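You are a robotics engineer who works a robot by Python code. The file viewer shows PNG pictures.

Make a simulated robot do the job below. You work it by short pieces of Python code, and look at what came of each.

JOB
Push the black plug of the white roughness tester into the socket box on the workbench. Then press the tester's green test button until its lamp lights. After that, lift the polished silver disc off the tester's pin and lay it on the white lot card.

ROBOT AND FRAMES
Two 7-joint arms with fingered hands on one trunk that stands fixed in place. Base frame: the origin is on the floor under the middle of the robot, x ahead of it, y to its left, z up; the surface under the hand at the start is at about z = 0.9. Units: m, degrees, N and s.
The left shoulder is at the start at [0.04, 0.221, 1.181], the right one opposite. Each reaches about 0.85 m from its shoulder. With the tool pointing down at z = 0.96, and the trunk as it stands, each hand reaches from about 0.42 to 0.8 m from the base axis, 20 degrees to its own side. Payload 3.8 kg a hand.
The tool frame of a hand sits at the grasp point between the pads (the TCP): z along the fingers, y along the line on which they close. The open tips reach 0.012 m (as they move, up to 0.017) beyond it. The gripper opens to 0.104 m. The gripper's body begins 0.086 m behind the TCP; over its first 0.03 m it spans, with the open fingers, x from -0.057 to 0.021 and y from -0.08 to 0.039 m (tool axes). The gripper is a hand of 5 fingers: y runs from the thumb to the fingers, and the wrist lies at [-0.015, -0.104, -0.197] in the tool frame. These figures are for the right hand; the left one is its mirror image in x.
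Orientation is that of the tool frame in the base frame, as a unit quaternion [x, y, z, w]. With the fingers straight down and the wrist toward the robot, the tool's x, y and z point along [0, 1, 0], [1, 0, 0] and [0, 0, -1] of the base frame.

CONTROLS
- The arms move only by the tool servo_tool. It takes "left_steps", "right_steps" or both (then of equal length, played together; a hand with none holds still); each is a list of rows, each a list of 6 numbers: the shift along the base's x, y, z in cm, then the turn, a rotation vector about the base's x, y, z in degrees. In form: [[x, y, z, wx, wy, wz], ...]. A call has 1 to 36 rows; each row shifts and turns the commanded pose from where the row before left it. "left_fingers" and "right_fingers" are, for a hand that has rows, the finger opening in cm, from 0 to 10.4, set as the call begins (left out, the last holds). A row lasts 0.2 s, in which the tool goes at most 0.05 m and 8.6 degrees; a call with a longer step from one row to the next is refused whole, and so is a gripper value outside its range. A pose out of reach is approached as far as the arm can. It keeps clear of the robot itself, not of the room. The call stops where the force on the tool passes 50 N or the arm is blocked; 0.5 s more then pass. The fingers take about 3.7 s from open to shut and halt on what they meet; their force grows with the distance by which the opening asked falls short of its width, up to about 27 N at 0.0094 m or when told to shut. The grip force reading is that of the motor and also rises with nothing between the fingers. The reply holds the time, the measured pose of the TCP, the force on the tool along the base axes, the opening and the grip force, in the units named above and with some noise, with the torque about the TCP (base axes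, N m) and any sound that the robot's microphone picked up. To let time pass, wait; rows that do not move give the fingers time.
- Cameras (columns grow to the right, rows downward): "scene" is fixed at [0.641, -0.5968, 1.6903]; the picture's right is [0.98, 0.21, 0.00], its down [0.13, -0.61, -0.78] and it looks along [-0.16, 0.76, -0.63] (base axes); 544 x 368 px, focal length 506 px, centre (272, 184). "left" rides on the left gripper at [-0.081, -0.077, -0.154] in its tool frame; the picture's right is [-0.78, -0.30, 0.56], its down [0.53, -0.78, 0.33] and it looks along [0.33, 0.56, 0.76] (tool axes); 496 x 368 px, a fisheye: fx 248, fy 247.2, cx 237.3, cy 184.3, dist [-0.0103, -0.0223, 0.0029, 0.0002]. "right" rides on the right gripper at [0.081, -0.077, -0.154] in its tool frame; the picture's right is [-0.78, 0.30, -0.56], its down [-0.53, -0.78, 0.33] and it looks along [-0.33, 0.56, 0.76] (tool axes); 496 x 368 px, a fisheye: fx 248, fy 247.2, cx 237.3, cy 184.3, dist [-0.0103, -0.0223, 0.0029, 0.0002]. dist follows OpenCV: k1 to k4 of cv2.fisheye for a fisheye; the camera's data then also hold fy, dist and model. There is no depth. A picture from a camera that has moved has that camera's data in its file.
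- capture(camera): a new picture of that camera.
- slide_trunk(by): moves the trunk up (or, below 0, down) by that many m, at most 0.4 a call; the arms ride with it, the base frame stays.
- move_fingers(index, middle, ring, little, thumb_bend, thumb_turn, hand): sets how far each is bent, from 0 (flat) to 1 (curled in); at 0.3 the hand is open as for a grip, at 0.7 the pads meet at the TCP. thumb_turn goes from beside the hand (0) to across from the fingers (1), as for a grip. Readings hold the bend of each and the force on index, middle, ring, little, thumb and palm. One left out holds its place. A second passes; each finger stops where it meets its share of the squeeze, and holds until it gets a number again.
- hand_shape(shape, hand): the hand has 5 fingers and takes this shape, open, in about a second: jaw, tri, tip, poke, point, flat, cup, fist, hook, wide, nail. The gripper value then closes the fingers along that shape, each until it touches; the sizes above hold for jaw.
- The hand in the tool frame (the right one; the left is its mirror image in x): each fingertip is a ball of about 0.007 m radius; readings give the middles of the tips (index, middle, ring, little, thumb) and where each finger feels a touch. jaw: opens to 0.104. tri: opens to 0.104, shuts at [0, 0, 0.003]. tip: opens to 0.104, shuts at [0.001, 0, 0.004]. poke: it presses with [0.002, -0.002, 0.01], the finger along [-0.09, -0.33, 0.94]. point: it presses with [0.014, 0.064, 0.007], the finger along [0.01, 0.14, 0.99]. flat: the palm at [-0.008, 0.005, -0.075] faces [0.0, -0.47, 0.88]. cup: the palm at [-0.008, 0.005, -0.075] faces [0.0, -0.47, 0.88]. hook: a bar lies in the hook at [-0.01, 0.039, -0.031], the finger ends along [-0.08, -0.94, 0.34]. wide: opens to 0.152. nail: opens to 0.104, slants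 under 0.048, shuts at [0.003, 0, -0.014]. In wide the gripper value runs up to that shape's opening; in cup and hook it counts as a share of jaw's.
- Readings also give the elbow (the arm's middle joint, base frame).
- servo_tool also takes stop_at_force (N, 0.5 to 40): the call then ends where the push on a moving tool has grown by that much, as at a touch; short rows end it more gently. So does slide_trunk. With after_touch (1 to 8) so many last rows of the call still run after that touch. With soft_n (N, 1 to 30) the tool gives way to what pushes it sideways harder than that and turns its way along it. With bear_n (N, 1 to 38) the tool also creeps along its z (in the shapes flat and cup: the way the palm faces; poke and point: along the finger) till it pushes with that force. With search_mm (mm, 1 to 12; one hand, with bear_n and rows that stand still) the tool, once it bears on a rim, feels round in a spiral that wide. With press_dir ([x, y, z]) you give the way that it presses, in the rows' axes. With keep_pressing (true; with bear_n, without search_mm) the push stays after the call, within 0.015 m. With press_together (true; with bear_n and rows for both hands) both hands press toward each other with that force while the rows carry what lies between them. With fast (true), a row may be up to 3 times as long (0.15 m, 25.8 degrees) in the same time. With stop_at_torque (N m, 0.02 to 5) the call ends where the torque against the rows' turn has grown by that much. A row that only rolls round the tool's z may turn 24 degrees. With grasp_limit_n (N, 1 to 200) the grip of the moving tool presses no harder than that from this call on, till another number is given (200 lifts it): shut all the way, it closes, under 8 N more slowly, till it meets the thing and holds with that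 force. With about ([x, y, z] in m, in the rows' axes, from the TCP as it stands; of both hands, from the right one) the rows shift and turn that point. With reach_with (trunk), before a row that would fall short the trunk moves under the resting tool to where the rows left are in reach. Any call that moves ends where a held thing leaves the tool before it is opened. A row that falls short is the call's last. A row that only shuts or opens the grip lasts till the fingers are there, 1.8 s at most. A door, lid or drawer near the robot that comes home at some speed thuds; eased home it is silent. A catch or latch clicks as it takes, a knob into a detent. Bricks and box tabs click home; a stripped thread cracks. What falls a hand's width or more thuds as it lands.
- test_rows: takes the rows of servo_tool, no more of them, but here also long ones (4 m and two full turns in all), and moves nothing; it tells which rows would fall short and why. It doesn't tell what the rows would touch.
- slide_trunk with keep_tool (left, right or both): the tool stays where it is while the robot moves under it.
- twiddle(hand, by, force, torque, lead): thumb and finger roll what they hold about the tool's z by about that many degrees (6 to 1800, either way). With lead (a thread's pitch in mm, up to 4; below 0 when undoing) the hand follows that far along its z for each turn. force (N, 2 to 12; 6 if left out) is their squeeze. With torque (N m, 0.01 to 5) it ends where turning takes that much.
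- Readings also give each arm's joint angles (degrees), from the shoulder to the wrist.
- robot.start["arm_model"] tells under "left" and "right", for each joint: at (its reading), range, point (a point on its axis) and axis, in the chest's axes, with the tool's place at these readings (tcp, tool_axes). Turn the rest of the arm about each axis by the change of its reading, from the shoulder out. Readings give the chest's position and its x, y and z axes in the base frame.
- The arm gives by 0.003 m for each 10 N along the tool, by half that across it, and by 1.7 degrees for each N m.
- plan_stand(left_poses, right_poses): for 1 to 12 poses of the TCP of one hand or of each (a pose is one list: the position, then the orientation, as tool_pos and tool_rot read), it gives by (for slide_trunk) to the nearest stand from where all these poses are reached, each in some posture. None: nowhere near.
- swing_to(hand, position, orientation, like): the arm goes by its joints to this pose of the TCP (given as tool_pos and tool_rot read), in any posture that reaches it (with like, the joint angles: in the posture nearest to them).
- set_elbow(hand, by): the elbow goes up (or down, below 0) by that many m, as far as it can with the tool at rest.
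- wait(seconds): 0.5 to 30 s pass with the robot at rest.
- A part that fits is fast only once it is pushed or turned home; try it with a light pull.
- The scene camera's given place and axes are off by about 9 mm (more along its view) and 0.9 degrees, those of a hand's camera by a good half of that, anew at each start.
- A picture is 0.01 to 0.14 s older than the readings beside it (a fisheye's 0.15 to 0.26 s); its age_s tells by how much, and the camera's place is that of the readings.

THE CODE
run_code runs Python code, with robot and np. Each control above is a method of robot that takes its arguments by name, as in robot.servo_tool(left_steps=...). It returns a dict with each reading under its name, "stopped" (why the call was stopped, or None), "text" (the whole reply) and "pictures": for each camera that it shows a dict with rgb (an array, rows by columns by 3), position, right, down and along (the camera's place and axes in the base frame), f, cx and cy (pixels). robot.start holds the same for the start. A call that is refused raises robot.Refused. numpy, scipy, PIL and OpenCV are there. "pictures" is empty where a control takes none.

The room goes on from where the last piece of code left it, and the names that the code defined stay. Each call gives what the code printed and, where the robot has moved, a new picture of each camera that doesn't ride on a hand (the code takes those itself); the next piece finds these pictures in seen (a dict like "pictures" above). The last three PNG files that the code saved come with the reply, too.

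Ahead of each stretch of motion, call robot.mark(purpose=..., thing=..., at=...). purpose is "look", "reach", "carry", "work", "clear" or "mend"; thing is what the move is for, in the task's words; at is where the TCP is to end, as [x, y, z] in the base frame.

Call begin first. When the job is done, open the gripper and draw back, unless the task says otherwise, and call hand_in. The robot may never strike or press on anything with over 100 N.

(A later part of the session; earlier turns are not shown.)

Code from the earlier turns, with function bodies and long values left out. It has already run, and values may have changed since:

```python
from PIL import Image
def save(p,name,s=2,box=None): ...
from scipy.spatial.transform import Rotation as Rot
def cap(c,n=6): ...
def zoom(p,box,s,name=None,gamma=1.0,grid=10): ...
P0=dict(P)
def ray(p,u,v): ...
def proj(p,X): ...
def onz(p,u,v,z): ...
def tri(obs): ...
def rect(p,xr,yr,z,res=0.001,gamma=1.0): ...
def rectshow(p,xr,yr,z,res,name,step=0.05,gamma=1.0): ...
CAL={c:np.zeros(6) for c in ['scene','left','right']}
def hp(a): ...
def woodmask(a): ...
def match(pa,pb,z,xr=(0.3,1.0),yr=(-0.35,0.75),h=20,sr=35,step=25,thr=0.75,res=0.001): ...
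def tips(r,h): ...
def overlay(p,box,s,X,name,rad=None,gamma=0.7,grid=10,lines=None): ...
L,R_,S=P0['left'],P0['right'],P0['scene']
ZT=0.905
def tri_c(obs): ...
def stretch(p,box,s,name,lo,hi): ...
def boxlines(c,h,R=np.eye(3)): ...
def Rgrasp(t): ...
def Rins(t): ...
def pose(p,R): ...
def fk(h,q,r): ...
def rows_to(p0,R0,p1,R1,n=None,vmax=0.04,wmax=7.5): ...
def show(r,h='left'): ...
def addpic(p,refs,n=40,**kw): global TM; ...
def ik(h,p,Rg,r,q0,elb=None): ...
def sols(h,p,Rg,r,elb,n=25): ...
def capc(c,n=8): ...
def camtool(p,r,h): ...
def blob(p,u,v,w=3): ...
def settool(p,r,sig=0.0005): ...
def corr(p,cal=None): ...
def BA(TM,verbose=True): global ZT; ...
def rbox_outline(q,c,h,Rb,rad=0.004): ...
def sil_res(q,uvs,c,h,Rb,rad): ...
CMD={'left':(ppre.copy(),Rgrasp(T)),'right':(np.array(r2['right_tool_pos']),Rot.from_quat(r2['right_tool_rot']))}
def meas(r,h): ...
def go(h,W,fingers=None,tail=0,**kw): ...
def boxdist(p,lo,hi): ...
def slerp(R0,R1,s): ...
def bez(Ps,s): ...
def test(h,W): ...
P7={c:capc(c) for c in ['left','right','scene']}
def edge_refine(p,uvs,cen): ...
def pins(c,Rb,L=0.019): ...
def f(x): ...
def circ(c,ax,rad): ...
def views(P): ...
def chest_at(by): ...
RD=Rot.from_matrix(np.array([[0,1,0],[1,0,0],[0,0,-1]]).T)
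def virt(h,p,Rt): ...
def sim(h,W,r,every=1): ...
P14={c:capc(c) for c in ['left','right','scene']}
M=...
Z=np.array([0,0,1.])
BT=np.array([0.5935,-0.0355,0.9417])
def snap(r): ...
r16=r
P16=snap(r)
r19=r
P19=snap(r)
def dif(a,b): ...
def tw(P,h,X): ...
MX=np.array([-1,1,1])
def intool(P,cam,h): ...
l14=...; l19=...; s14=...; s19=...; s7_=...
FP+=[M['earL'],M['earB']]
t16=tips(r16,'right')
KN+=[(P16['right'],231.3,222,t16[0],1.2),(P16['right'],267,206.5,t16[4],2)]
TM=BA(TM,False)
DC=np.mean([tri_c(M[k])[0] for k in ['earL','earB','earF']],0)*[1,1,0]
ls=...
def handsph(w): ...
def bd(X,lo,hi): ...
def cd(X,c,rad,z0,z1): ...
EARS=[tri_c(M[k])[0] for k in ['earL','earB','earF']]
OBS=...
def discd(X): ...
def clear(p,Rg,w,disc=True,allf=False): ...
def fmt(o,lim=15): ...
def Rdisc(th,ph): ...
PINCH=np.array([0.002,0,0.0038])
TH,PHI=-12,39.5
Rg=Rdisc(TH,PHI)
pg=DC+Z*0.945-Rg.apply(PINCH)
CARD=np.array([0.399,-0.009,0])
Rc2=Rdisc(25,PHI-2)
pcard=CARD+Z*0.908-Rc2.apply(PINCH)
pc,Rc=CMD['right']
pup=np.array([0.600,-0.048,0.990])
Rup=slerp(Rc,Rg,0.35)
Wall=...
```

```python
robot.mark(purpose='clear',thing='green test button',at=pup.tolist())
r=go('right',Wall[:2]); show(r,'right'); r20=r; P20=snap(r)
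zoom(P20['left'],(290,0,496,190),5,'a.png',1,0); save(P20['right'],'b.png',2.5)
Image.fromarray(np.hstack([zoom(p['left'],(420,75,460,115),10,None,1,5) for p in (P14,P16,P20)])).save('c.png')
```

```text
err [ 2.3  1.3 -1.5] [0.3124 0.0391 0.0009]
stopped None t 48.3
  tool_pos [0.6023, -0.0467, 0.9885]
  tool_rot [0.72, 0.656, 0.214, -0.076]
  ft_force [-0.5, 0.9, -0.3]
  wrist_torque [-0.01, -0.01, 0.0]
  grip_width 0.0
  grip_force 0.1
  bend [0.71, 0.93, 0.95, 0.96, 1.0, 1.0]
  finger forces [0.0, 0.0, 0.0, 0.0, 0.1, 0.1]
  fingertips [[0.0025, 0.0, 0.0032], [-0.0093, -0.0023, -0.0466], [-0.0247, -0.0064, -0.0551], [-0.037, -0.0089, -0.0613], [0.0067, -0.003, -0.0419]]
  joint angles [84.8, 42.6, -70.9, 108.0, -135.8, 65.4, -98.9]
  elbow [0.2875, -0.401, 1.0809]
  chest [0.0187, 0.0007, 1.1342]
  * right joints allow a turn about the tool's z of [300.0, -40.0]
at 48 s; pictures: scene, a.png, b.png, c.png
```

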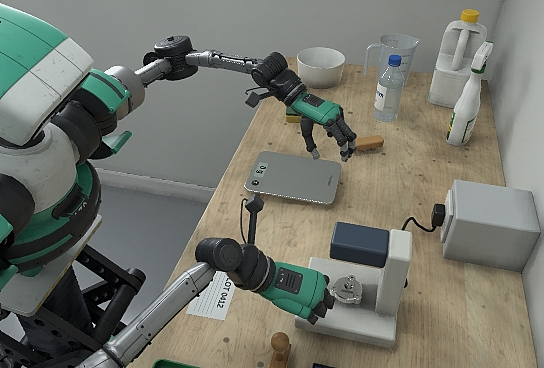

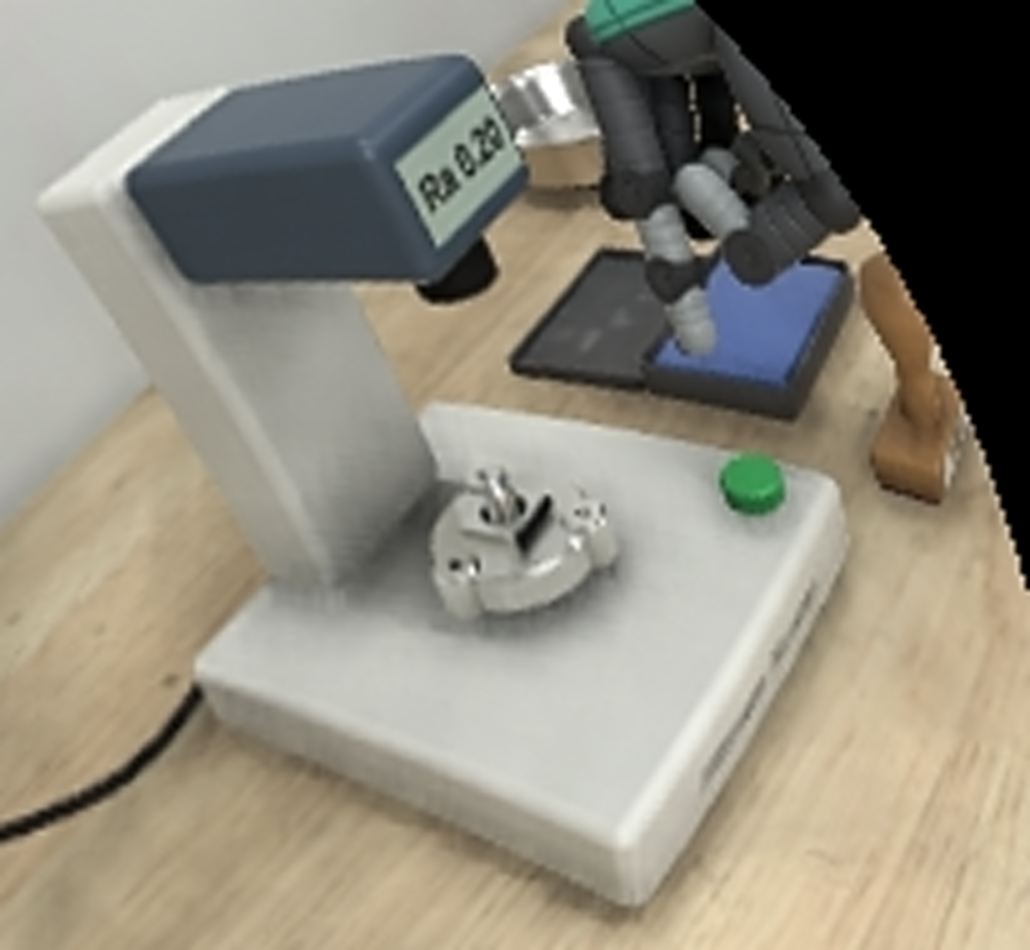

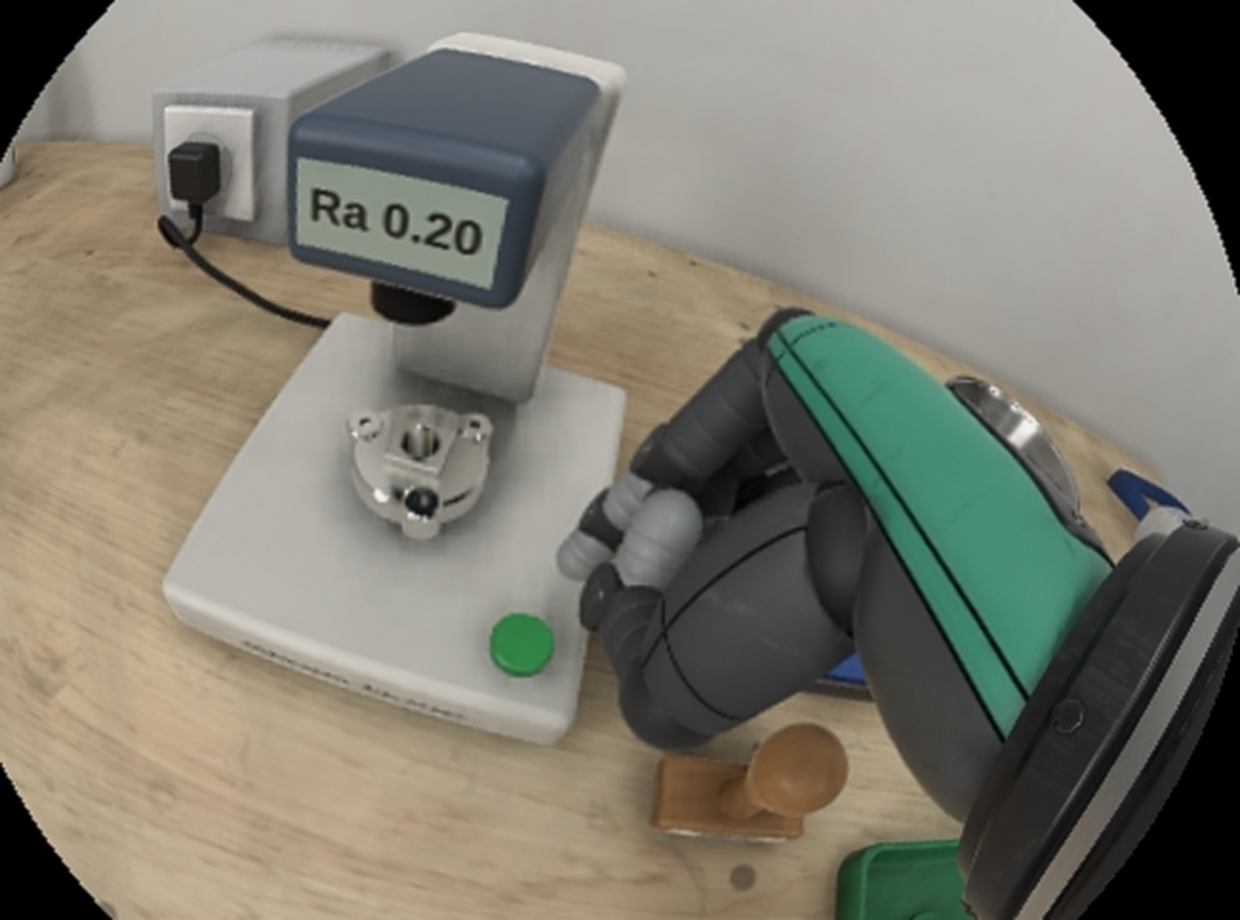

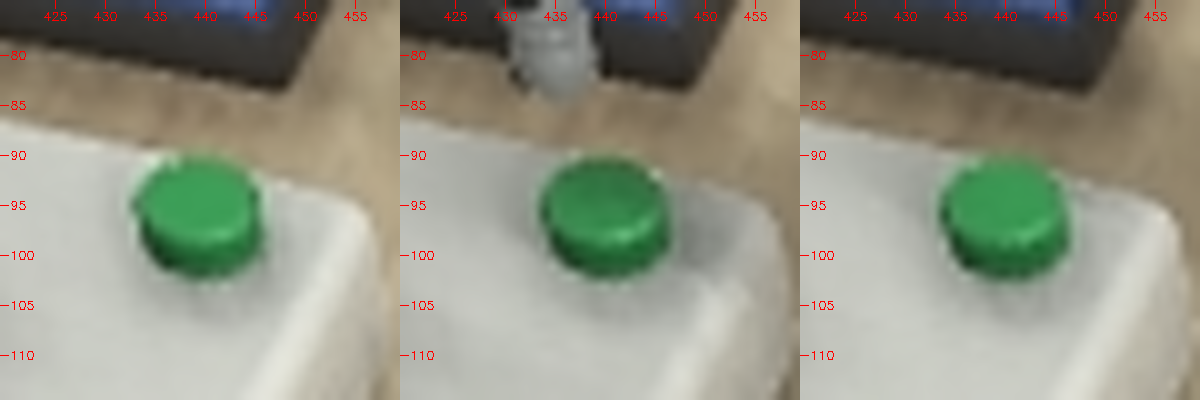

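```python
robot.mark(purpose='reach',thing='polished silver disc',at=pg.tolist())
r=robot.hand_shape(shape='tip',hand='right'); print(r['right_fingertips'],r['right_bend'],r['right_grip_width'])
pc,Rc=CMD['right']; N=11
Wr=[(bez([pc,[0.635,-0.045,0.985],pg+[-0.003,-0.008,0.026]],i/N),slerp(Rc,Rg,min(1,i/7)),1) for i in range(1,N+1)]
for i,(p,Rr,_) in enumerate(Wr):
    o=clear(p,Rr,max(0.061,0.104-0.024*0.2*(i+1)),True,True); print(fmt(o,20)); assert min(v[0] for v in o.values())>3
assert min(r['right_bend'][1:4])>0.8
r=go('right',Wr,fingers=6.1,tail=2); show(r,'right'); r21=r; P21=snap(r)
print(tips(r,'right'))
def dviews(P,r):
    P['left']['d']=P14['left']['d']; tp=tips(r,'right')[[0,4]]
    ls=[circ(DC+Z*z,Z,0.026) for z in (0.950,0.938)]
    overlay(corr(P['left']),(325,0,465,140),7,tp,'a.png',0.007,gamma=.8)
    overlay(corr(P['right']),(120,60,360,310),4,tp,'b.png',0.007,gamma=.8,lines=ls)
    overlay(corr(P['scene']),(280,220,415,355),7,tp,'c.png',0.007,gamma=.8)
dviews(P21,r)
```

```text
[[0.0009, 0.0581, 0.0022], [-0.0093, -0.0023, -0.0466], [-0.0247, -0.0064, -0.0551], [-0.037, -0.0089, -0.0613], [-0.0006, -0.0574, 0.0018]] [0.31, 0.93, 0.95, 0.96, 0.34, 0.98] 0.0988







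col:18idx
col:13idx disc:18idx
col:9idx disc:15idx
head:16thb col:6idx disc:13thb
err [ 3.8382  0.6158 -1.36  ] [ 0.1124 -0.1232  0.0642]
stopped None t 52.1
  tool_pos [0.654, 0.0089, 0.9713]
  tool_rot [0.731, 0.593, 0.264, -0.213]
  ft_force [0.0, 0.4, 0.0]
  wrist_torque [0.01, -0.02, 0.01]
  grip_width 0.061
  grip_force 0.0
  bend [0.46, 0.93, 0.95, 0.96, 0.46, 1.0]
  finger forces [0.1, 0.1, 0.0, 0.0, 0.0, 0.0]
  fingertips [[-0.0002, 0.0382, 0.0038], [-0.0093, -0.0023, -0.0466], [-0.0247, -0.0064, -0.0551], [-0.0362, -0.0084, -0.0625], [0.0003, -0.0381, 0.0028]]
  joint angles [81.1, 31.6, -68.4, 90.4, -130.8, 55.2, -94.3]
  elbow [0.3111, -0.3502, 1.0584]
  chest [0.0186, 0.0007, 1.1342]
  * left_mean force [-0.16, -0.26, -0.47]
  * right_mean force [0.08, -0.03, -0.05]
  * right joints allow a turn about the tool's z of [100.0, -40.0]
[[ 0.6918  0.0032  0.9683]
 [ 0.6441 -0.0267  1.0013]
 [ 0.6365 -0.0428  0.998 ]
 [ 0.6317 -0.0556  0.9963]
 [ 0.6171  0.0188  0.9693]]
at 52 s; pictures: scene, a.png, b.png, c.png
```

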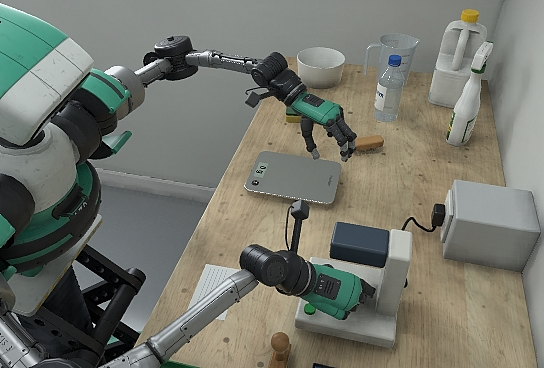

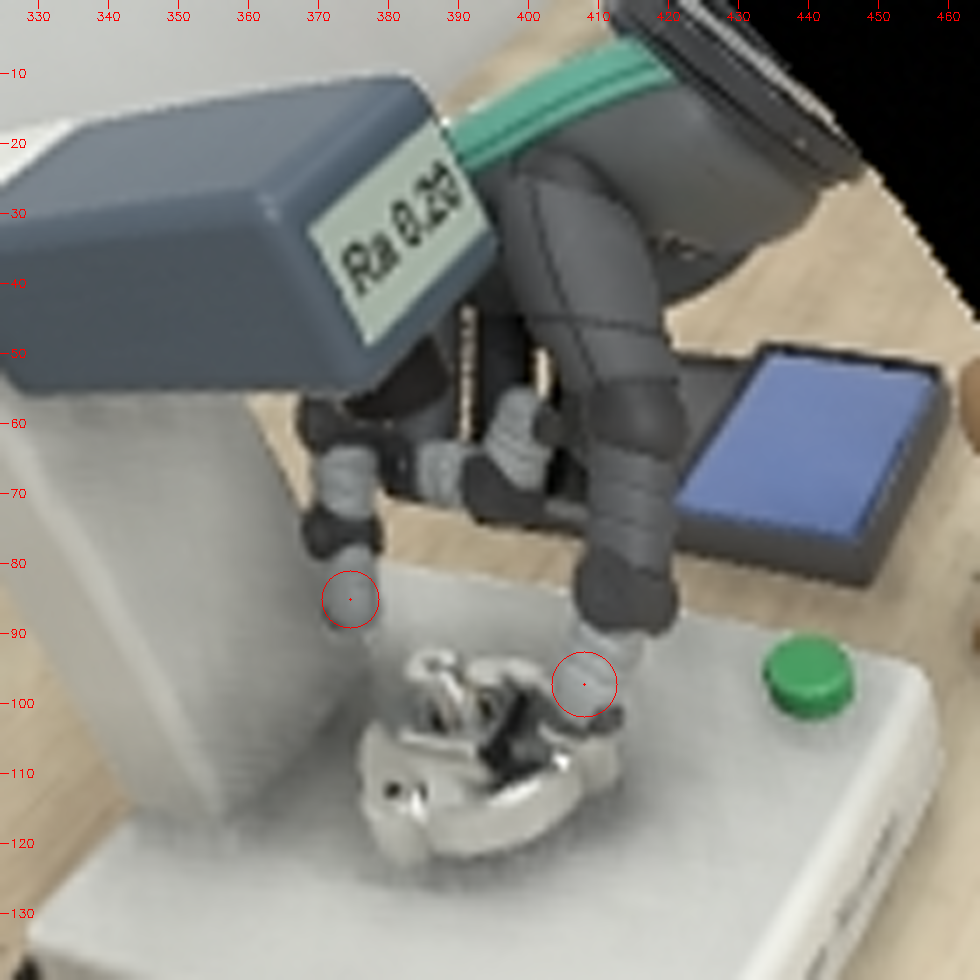

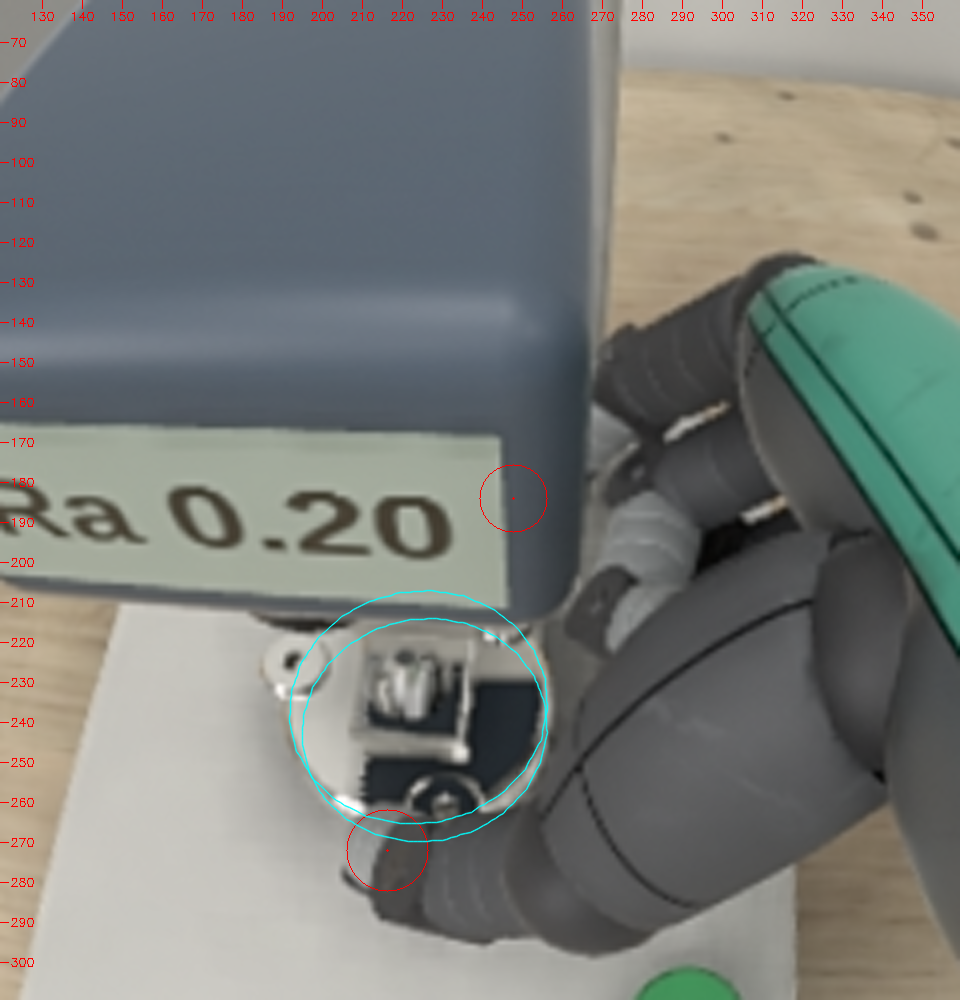

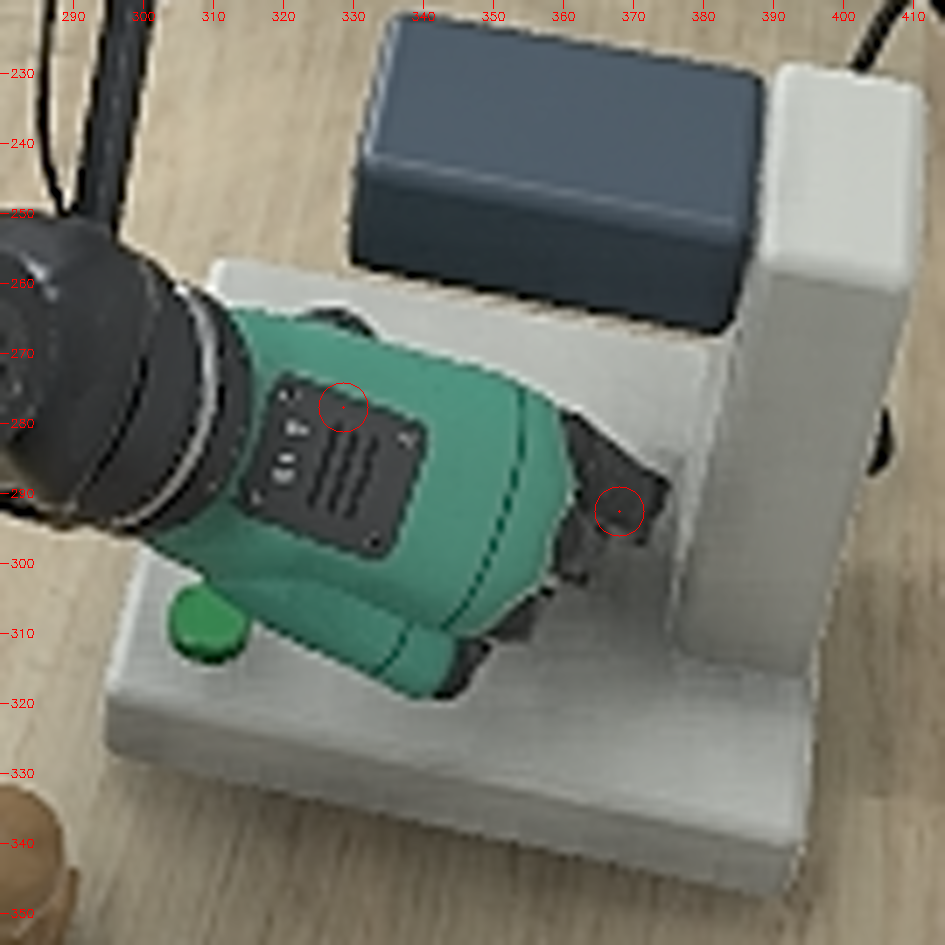

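```python
q=corr(P21['right'])
print(onz(q,192.3,224.5,EARS[0][2])-EARS[0],onz(q,230.5,260.5,EARS[2][2])-EARS[2])
m=match(P21['right'],P14['right'],ZT,sr=8,step=15); print(len(m),np.median([onz(corr(o[0][0]),*o[0][1:],ZT)-onz(corr(o[1][0]),*o[1][1:],ZT) for o in m],0))
ql=corr(P21['left']); print(proj(ql,EARS[0]),proj(ql,BT),proj(corr(P14['left']),BT))
l21,r21_=intool(P21,'left','right'),intool(P21,'right','right')
for k,o in {'mDIP':[(l21,396.5,69.3),(r21_,273,214)],'mPIP':[(l21,379.5,66),(r21_,283,183)],'tIP':[(l21,414,84),(r21_,226,280)],'ttip':[(l21,408.5,98.5),(r21_,214.5,273.5)]}.items(): print(k,*tri(o))
PINCH=np.array([0.0,0,0.0038])
for ph in (37,38,39.5):
    Rg=Rdisc(TH,ph); pg=DC+Z*0.945-Rg.apply(PINCH); print(pg,fmt(clear(pg,Rg,0.061)),'|',fmt(clear(pg+Z*.032,Rg,0.05,False)))
```

```text
[0.0012 0.0012 0.    ] [0.002  0.0002 0.    ]
104 [0.001  0.0005 0.    ]
[380.4605 112.2097] [439.2896  94.6636] [439.0723  94.6639]
mDIP [-0.0083  0.0026 -0.0306] [[-1.0, -0.3], [0.8, 2.3]]
mPIP [-0.008   0.0349 -0.0287] [[2.0, 0.6], [-1.6, -4.4]]
tIP [ 0.0022 -0.0459 -0.0179] [[-0.7, -0.1], [0.6, 1.6]]
ttip [ 0.0002 -0.0393  0.0042] [[-0.1, -0.0], [0.1, 0.2]]
[0.6535 0.0179 0.948 ] col:3idx base:7thb disc:5mid | head:0thb col:7idx
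[0.6535 0.0179 0.948 ] col:3idx base:7thb disc:5mid | head:2thb col:7idx
[0.6535 0.0178 0.9479] col:3idx base:7thb disc:5mid | head:4thb col:8idx
at 52 s; pictures: none, as the robot has not moved
```

```python
Rg=Rdisc(TH,PHI)
r=go('right',[([0.6512,0.0150,0.967],Rg,2),([0.6514,0.0179,0.961],Rg,2),([0.6516,0.0179,0.9492],Rg,4)],tail=2,stop_at_force=4); show(r,'right'); r22=r; P22=snap(r)
print(tips(r,'right')); dviews(P22,r)
```

```text
err [ 2.   0.5 -3.1] [ 0.0587 -0.1668 -0.0497]
stopped None t 54.2
  tool_pos [0.6536, 0.0184, 0.9461]
  tool_rot [0.731, 0.592, 0.264, -0.212]
  ft_force [0.3, -1.2, 0.0]
  wrist_torque [0.01, 0.01, 0.03]
  grip_width 0.061
  grip_force 0.1
  bend [0.46, 0.93, 0.95, 0.96, 0.46, 1.0]
  finger forces [0.0, 0.0, 0.0, 0.1, 0.1, 0.0]
  fingertips [[-0.0002, 0.0382, 0.0038], [-0.0093, -0.0023, -0.0466], [-0.0247, -0.0064, -0.0551], [-0.0362, -0.0084, -0.0625], [0.0003, -0.0381, 0.0028]]
  joint angles [79.3, 30.0, -69.7, 89.0, -133.6, 53.2, -92.9]
  elbow [0.3121, -0.3432, 1.0495]
  chest [0.0187, 0.0009, 1.1342]
  * left_mean force [-0.23, 0.06, 0.22]
  * right_mean force [-0.09, -0.16, -0.13]
  * right joints allow a turn about the tool's z of [100.0, -30.0]
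[[ 0.6914  0.0126  0.9431]
 [ 0.6436 -0.0172  0.9761]
 [ 0.636  -0.0332  0.9728]
 [ 0.6312 -0.0461  0.9712]
 [ 0.6168  0.0283  0.944 ]]
at 54 s; pictures: scene, a.png, b.png, c.png
```

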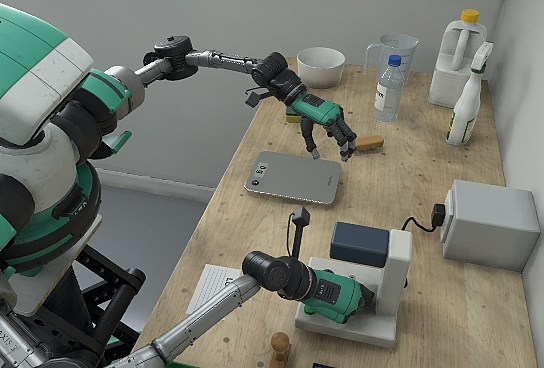

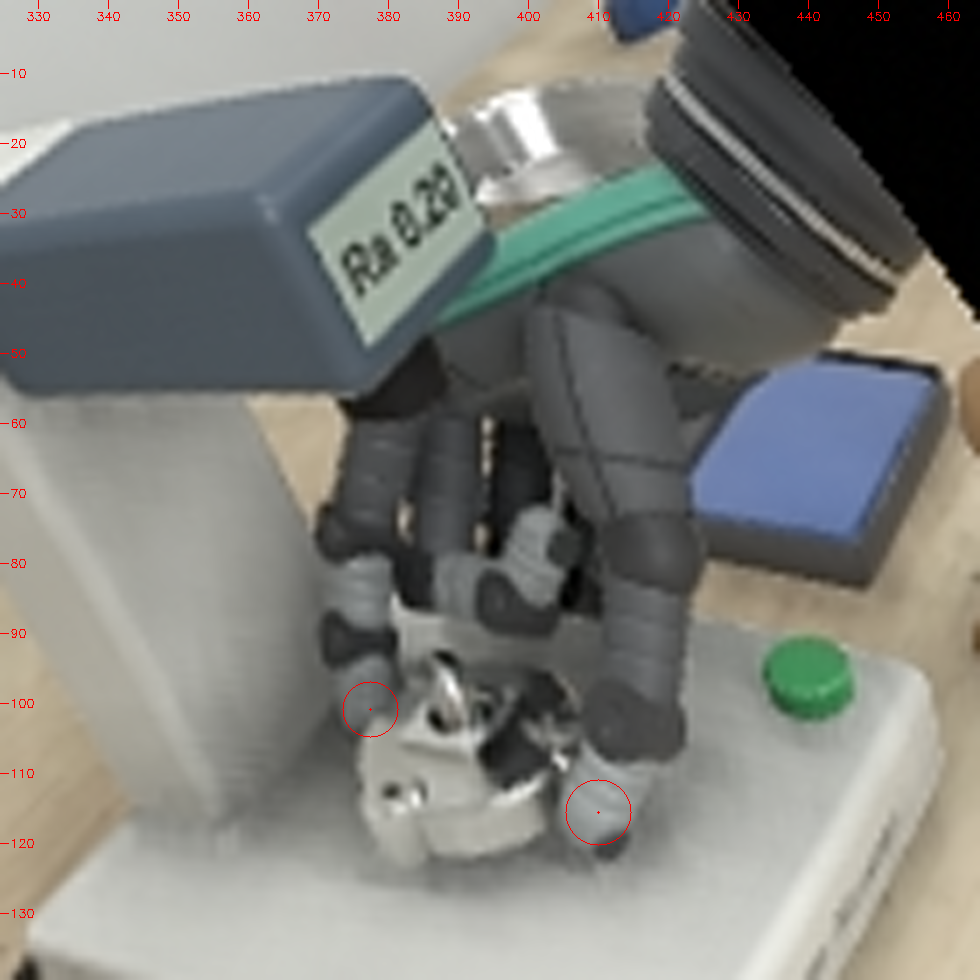

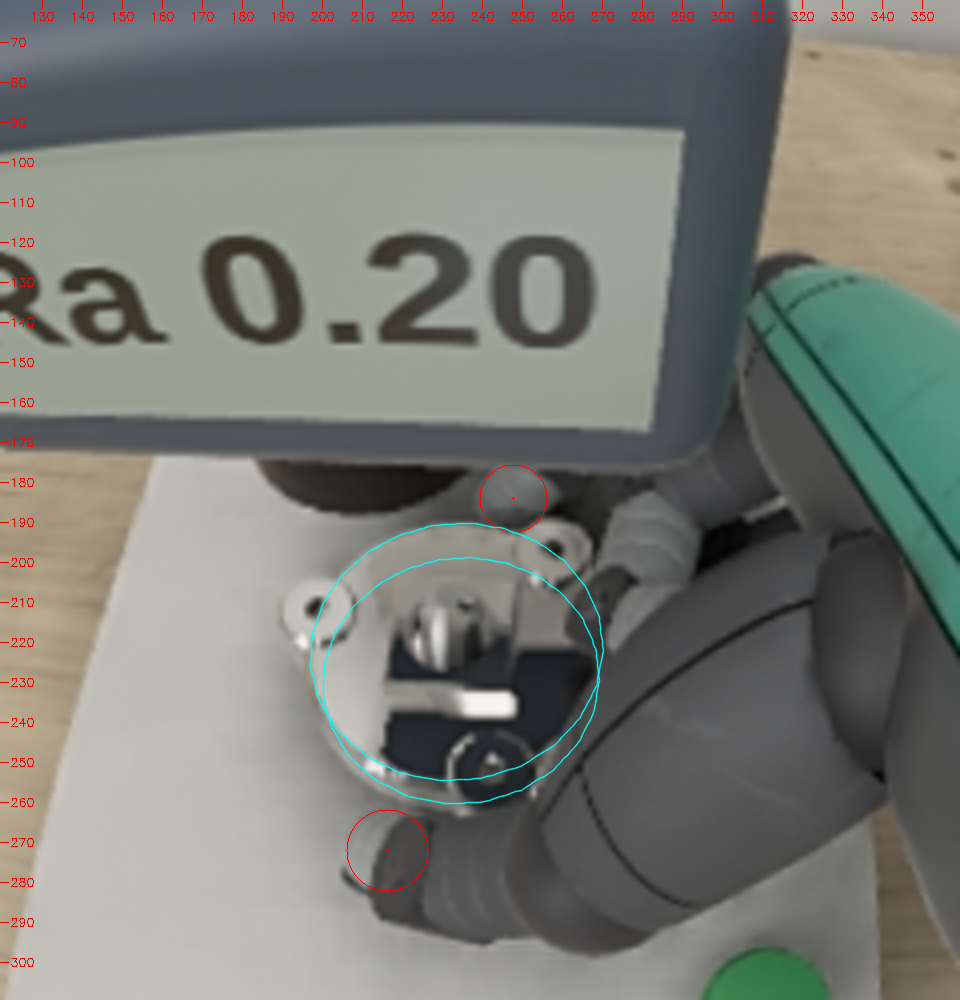

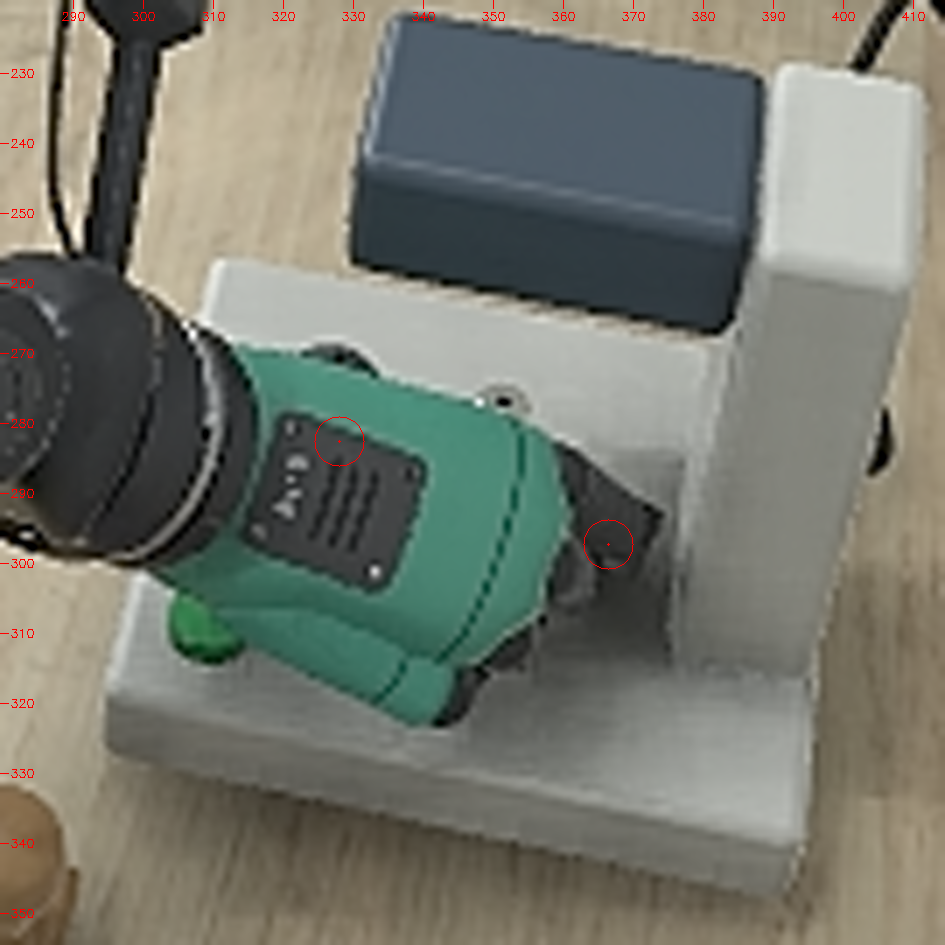

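```python
pc,Rc=CMD['right']
r=go('right',[(pc+[0,0.0003,0.0012],Rc,1)],fingers=0,tail=5,grasp_limit_n=14); show(r,'right'); r23=r; P23=snap(r)
print(tips(r,'right')); dviews(P23,r)
```

```text
err [ 2.5 -0.8 -0.6] [ 0.1124 -0.1232  0.0642]
stopped None t 55.9
  tool_pos [0.6541, 0.0174, 0.9498]
  tool_rot [0.731, 0.593, 0.264, -0.213]
  ft_force [0.1, 0.6, -0.7]
  wrist_torque [-0.01, -0.03, 0.0]
  grip_width 0.0457
  grip_force 13.8
  bend [0.53, 0.98, 1.0, 1.0, 0.52, 1.0]
  finger forces [13.6, 0.1, 0.0, 0.1, 14.0, 0.0]
  fingertips [[-0.0007, 0.0291, 0.0042], [-0.0091, -0.0034, -0.0538], [-0.0245, -0.0075, -0.0626], [-0.0363, -0.0073, -0.0668], [0.0001, -0.0327, 0.0029]]
  joint angles [79.4, 29.9, -69.6, 89.0, -133.5, 53.3, -92.9]
  elbow [0.3115, -0.3415, 1.0492]
  chest [0.0186, 0.001, 1.1342]
  * left_mean force [0.08, -0.11, 0.06]
  * right_mean force [-0.1, -0.02, -0.12]
  * right_touch [[-0.0013, 0.0242, 0.0048], None, None, None, [0.0004, -0.0286, 0.0029]]
  * right joints allow a turn about the tool's z of [100.0, -30.0]
[[ 0.683   0.0135  0.9462]
 [ 0.6422 -0.0223  0.9854]
 [ 0.6345 -0.0386  0.9824]
 [ 0.6323 -0.0501  0.9781]
 [ 0.6225  0.026   0.9476]]
at 56 s; pictures: scene, a.png, b.png, c.png
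```

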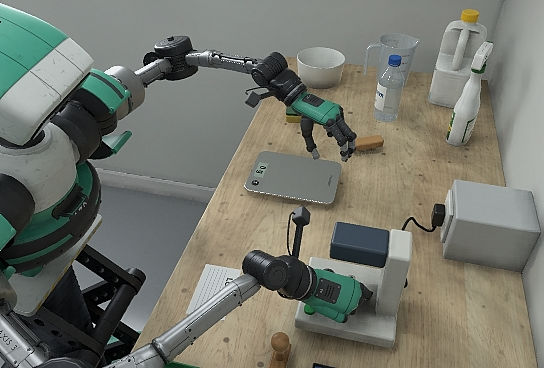

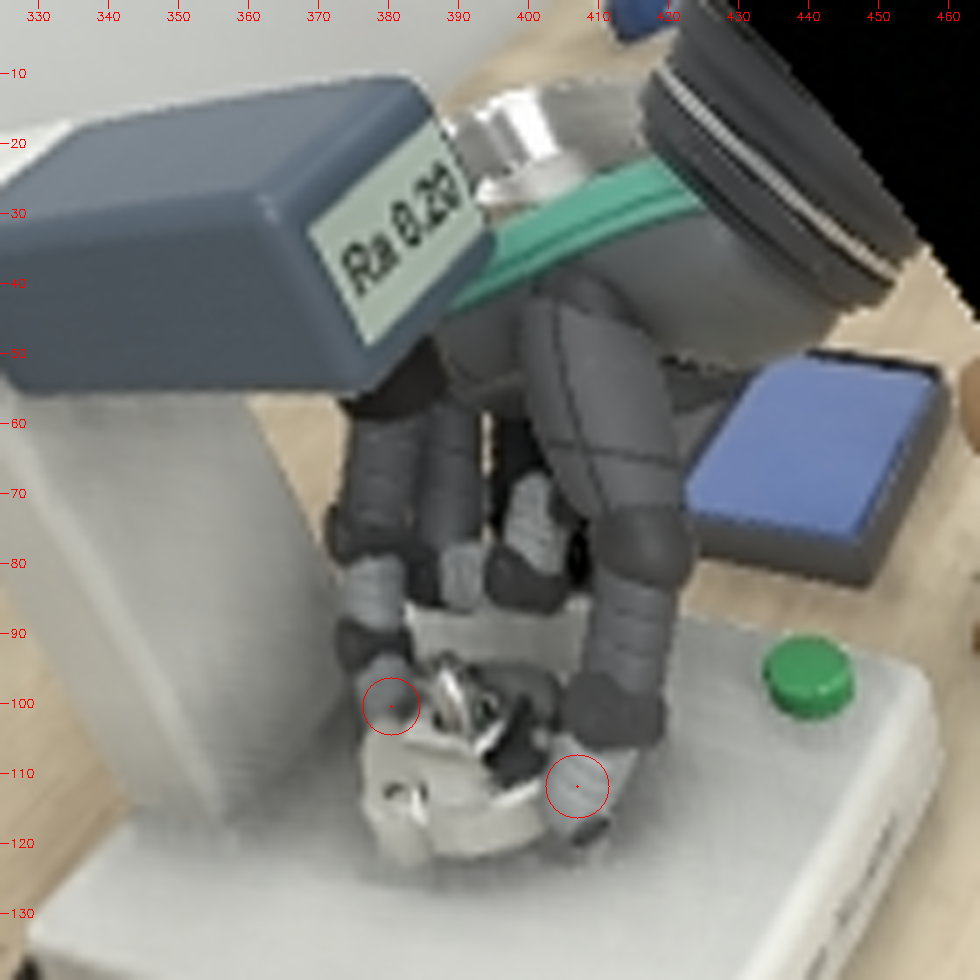

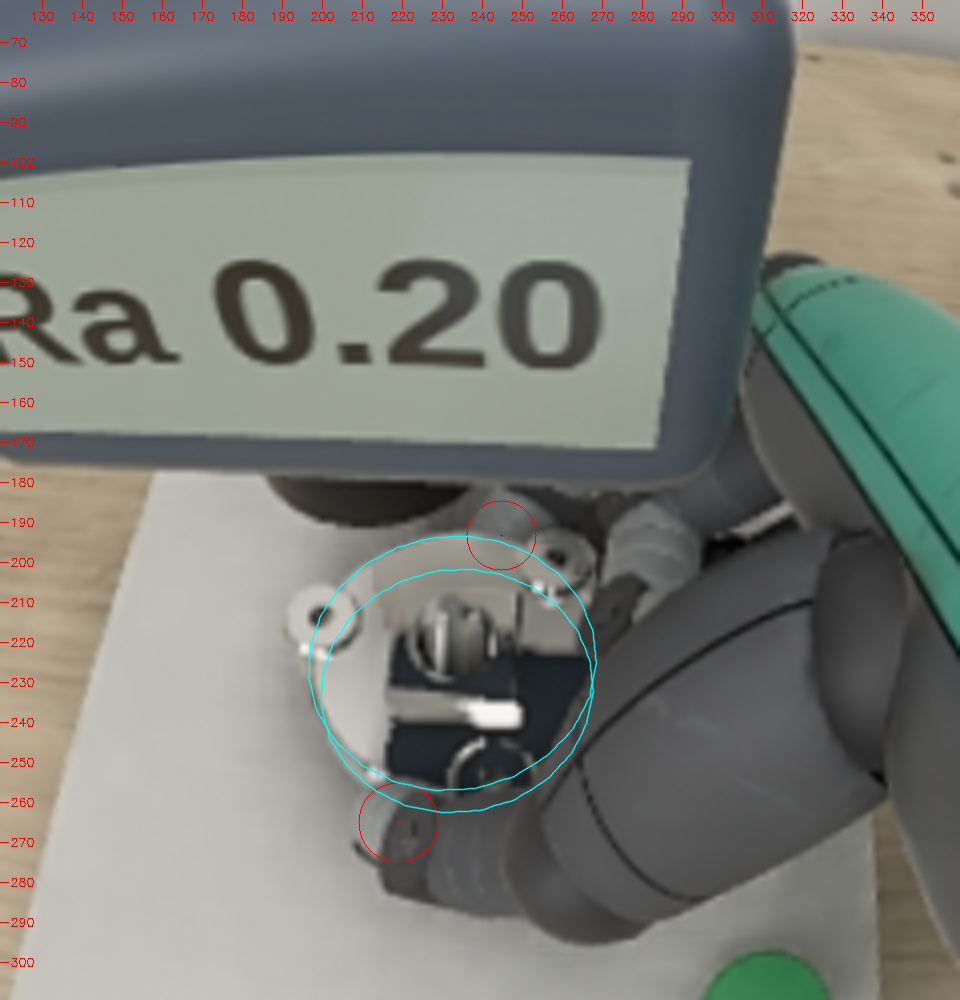

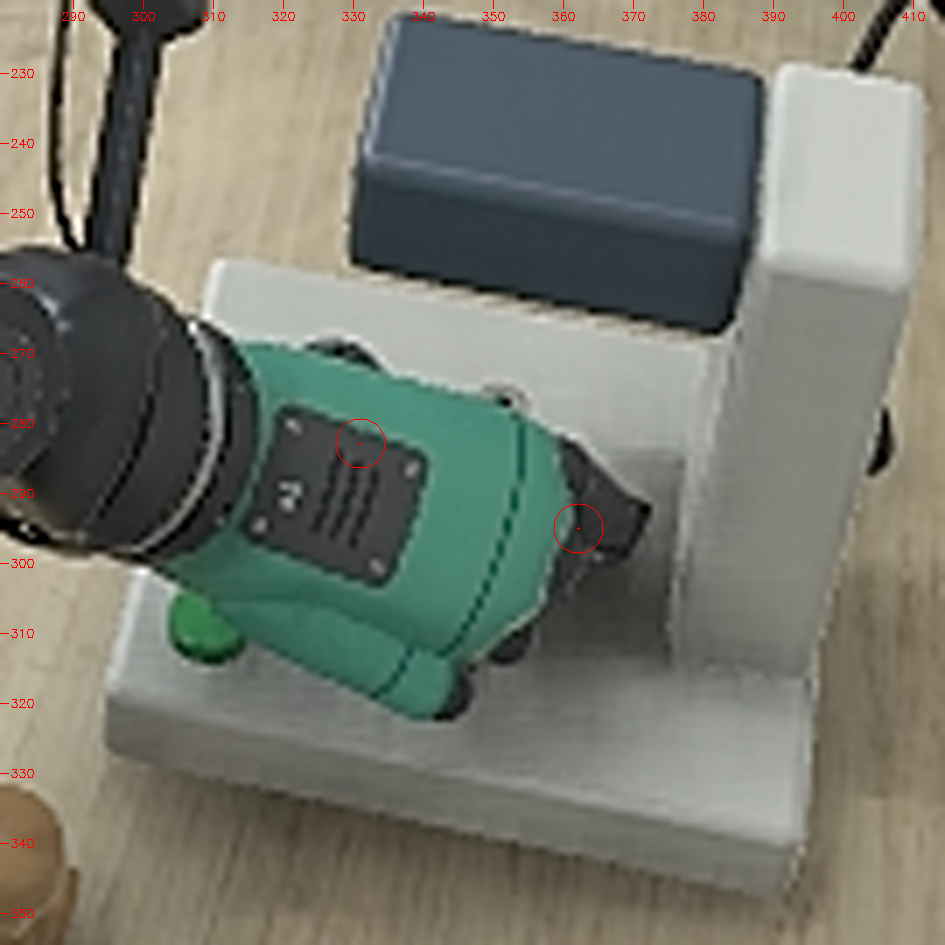

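```python
robot.mark(purpose='carry',thing='polished silver disc',at=[0.4006,-0.0125,0.912])
pc,Rc=CMD['right']; Rl_=Rdisc(TH,PHI+3)
print(fmt(clear(meas(r23,'right')[0]+[0,-0.001,0.033],Rl_,0.047,False)))
r=go('right',[(pc+[0,0,0.016],Rc,4),(pc+[0,-0.001,0.033],Rl_,4)],tail=2,stop_at_force=7); show(r,'right'); r24=r; P24=snap(r)
print(tips(r,'right')); dviews(P24,r)
```

```text
head:8thb col:8idx
err [ 1.9 -0.3 -2.2] [ 0.0811 -0.0803 -0.1284]
stopped None t 58.6
  tool_pos [0.6535, 0.0169, 0.9812]
  tool_rot [0.725, 0.586, 0.283, -0.228]
  ft_force [0.1, -1.0, -4.0]
  wrist_torque [0.07, -0.05, 0.04]
  grip_width 0.0451
  grip_force 14.2
  bend [0.53, 1.0, 1.0, 1.0, 0.53, 1.0]
  finger forces [13.6, 0.0, 0.0, 0.1, 14.7, 0.0]
  fingertips [[-0.0009, 0.0288, 0.0035], [-0.0088, -0.0019, -0.0578], [-0.0247, -0.004, -0.0654], [-0.0374, -0.0047, -0.0697], [-0.0003, -0.032, 0.0031]]
  joint angles [80.8, 31.1, -67.4, 90.6, -130.8, 53.7, -92.8]
  elbow [0.3088, -0.3478, 1.0561]
  chest [0.0169, -0.0004, 1.134]
  * left_mean force [0.11, 0.1, -0.45]
  * right_mean force [-0.25, -0.64, -3.52]
  * right_touch [[0.0, 0.0243, 0.0035], None, None, None, [-0.0014, -0.0267, 0.0038]]
  * right joints allow a turn about the tool's z of [100.0, -30.0]
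[[ 0.682   0.0125  0.978 ]
 [ 0.642  -0.0273  1.0178]
 [ 0.6364 -0.0433  1.0126]
 [ 0.6332 -0.0551  1.0072]
 [ 0.6226  0.0255  0.9787]]
at 59 s; pictures: scene, a.png, b.png, c.png
```

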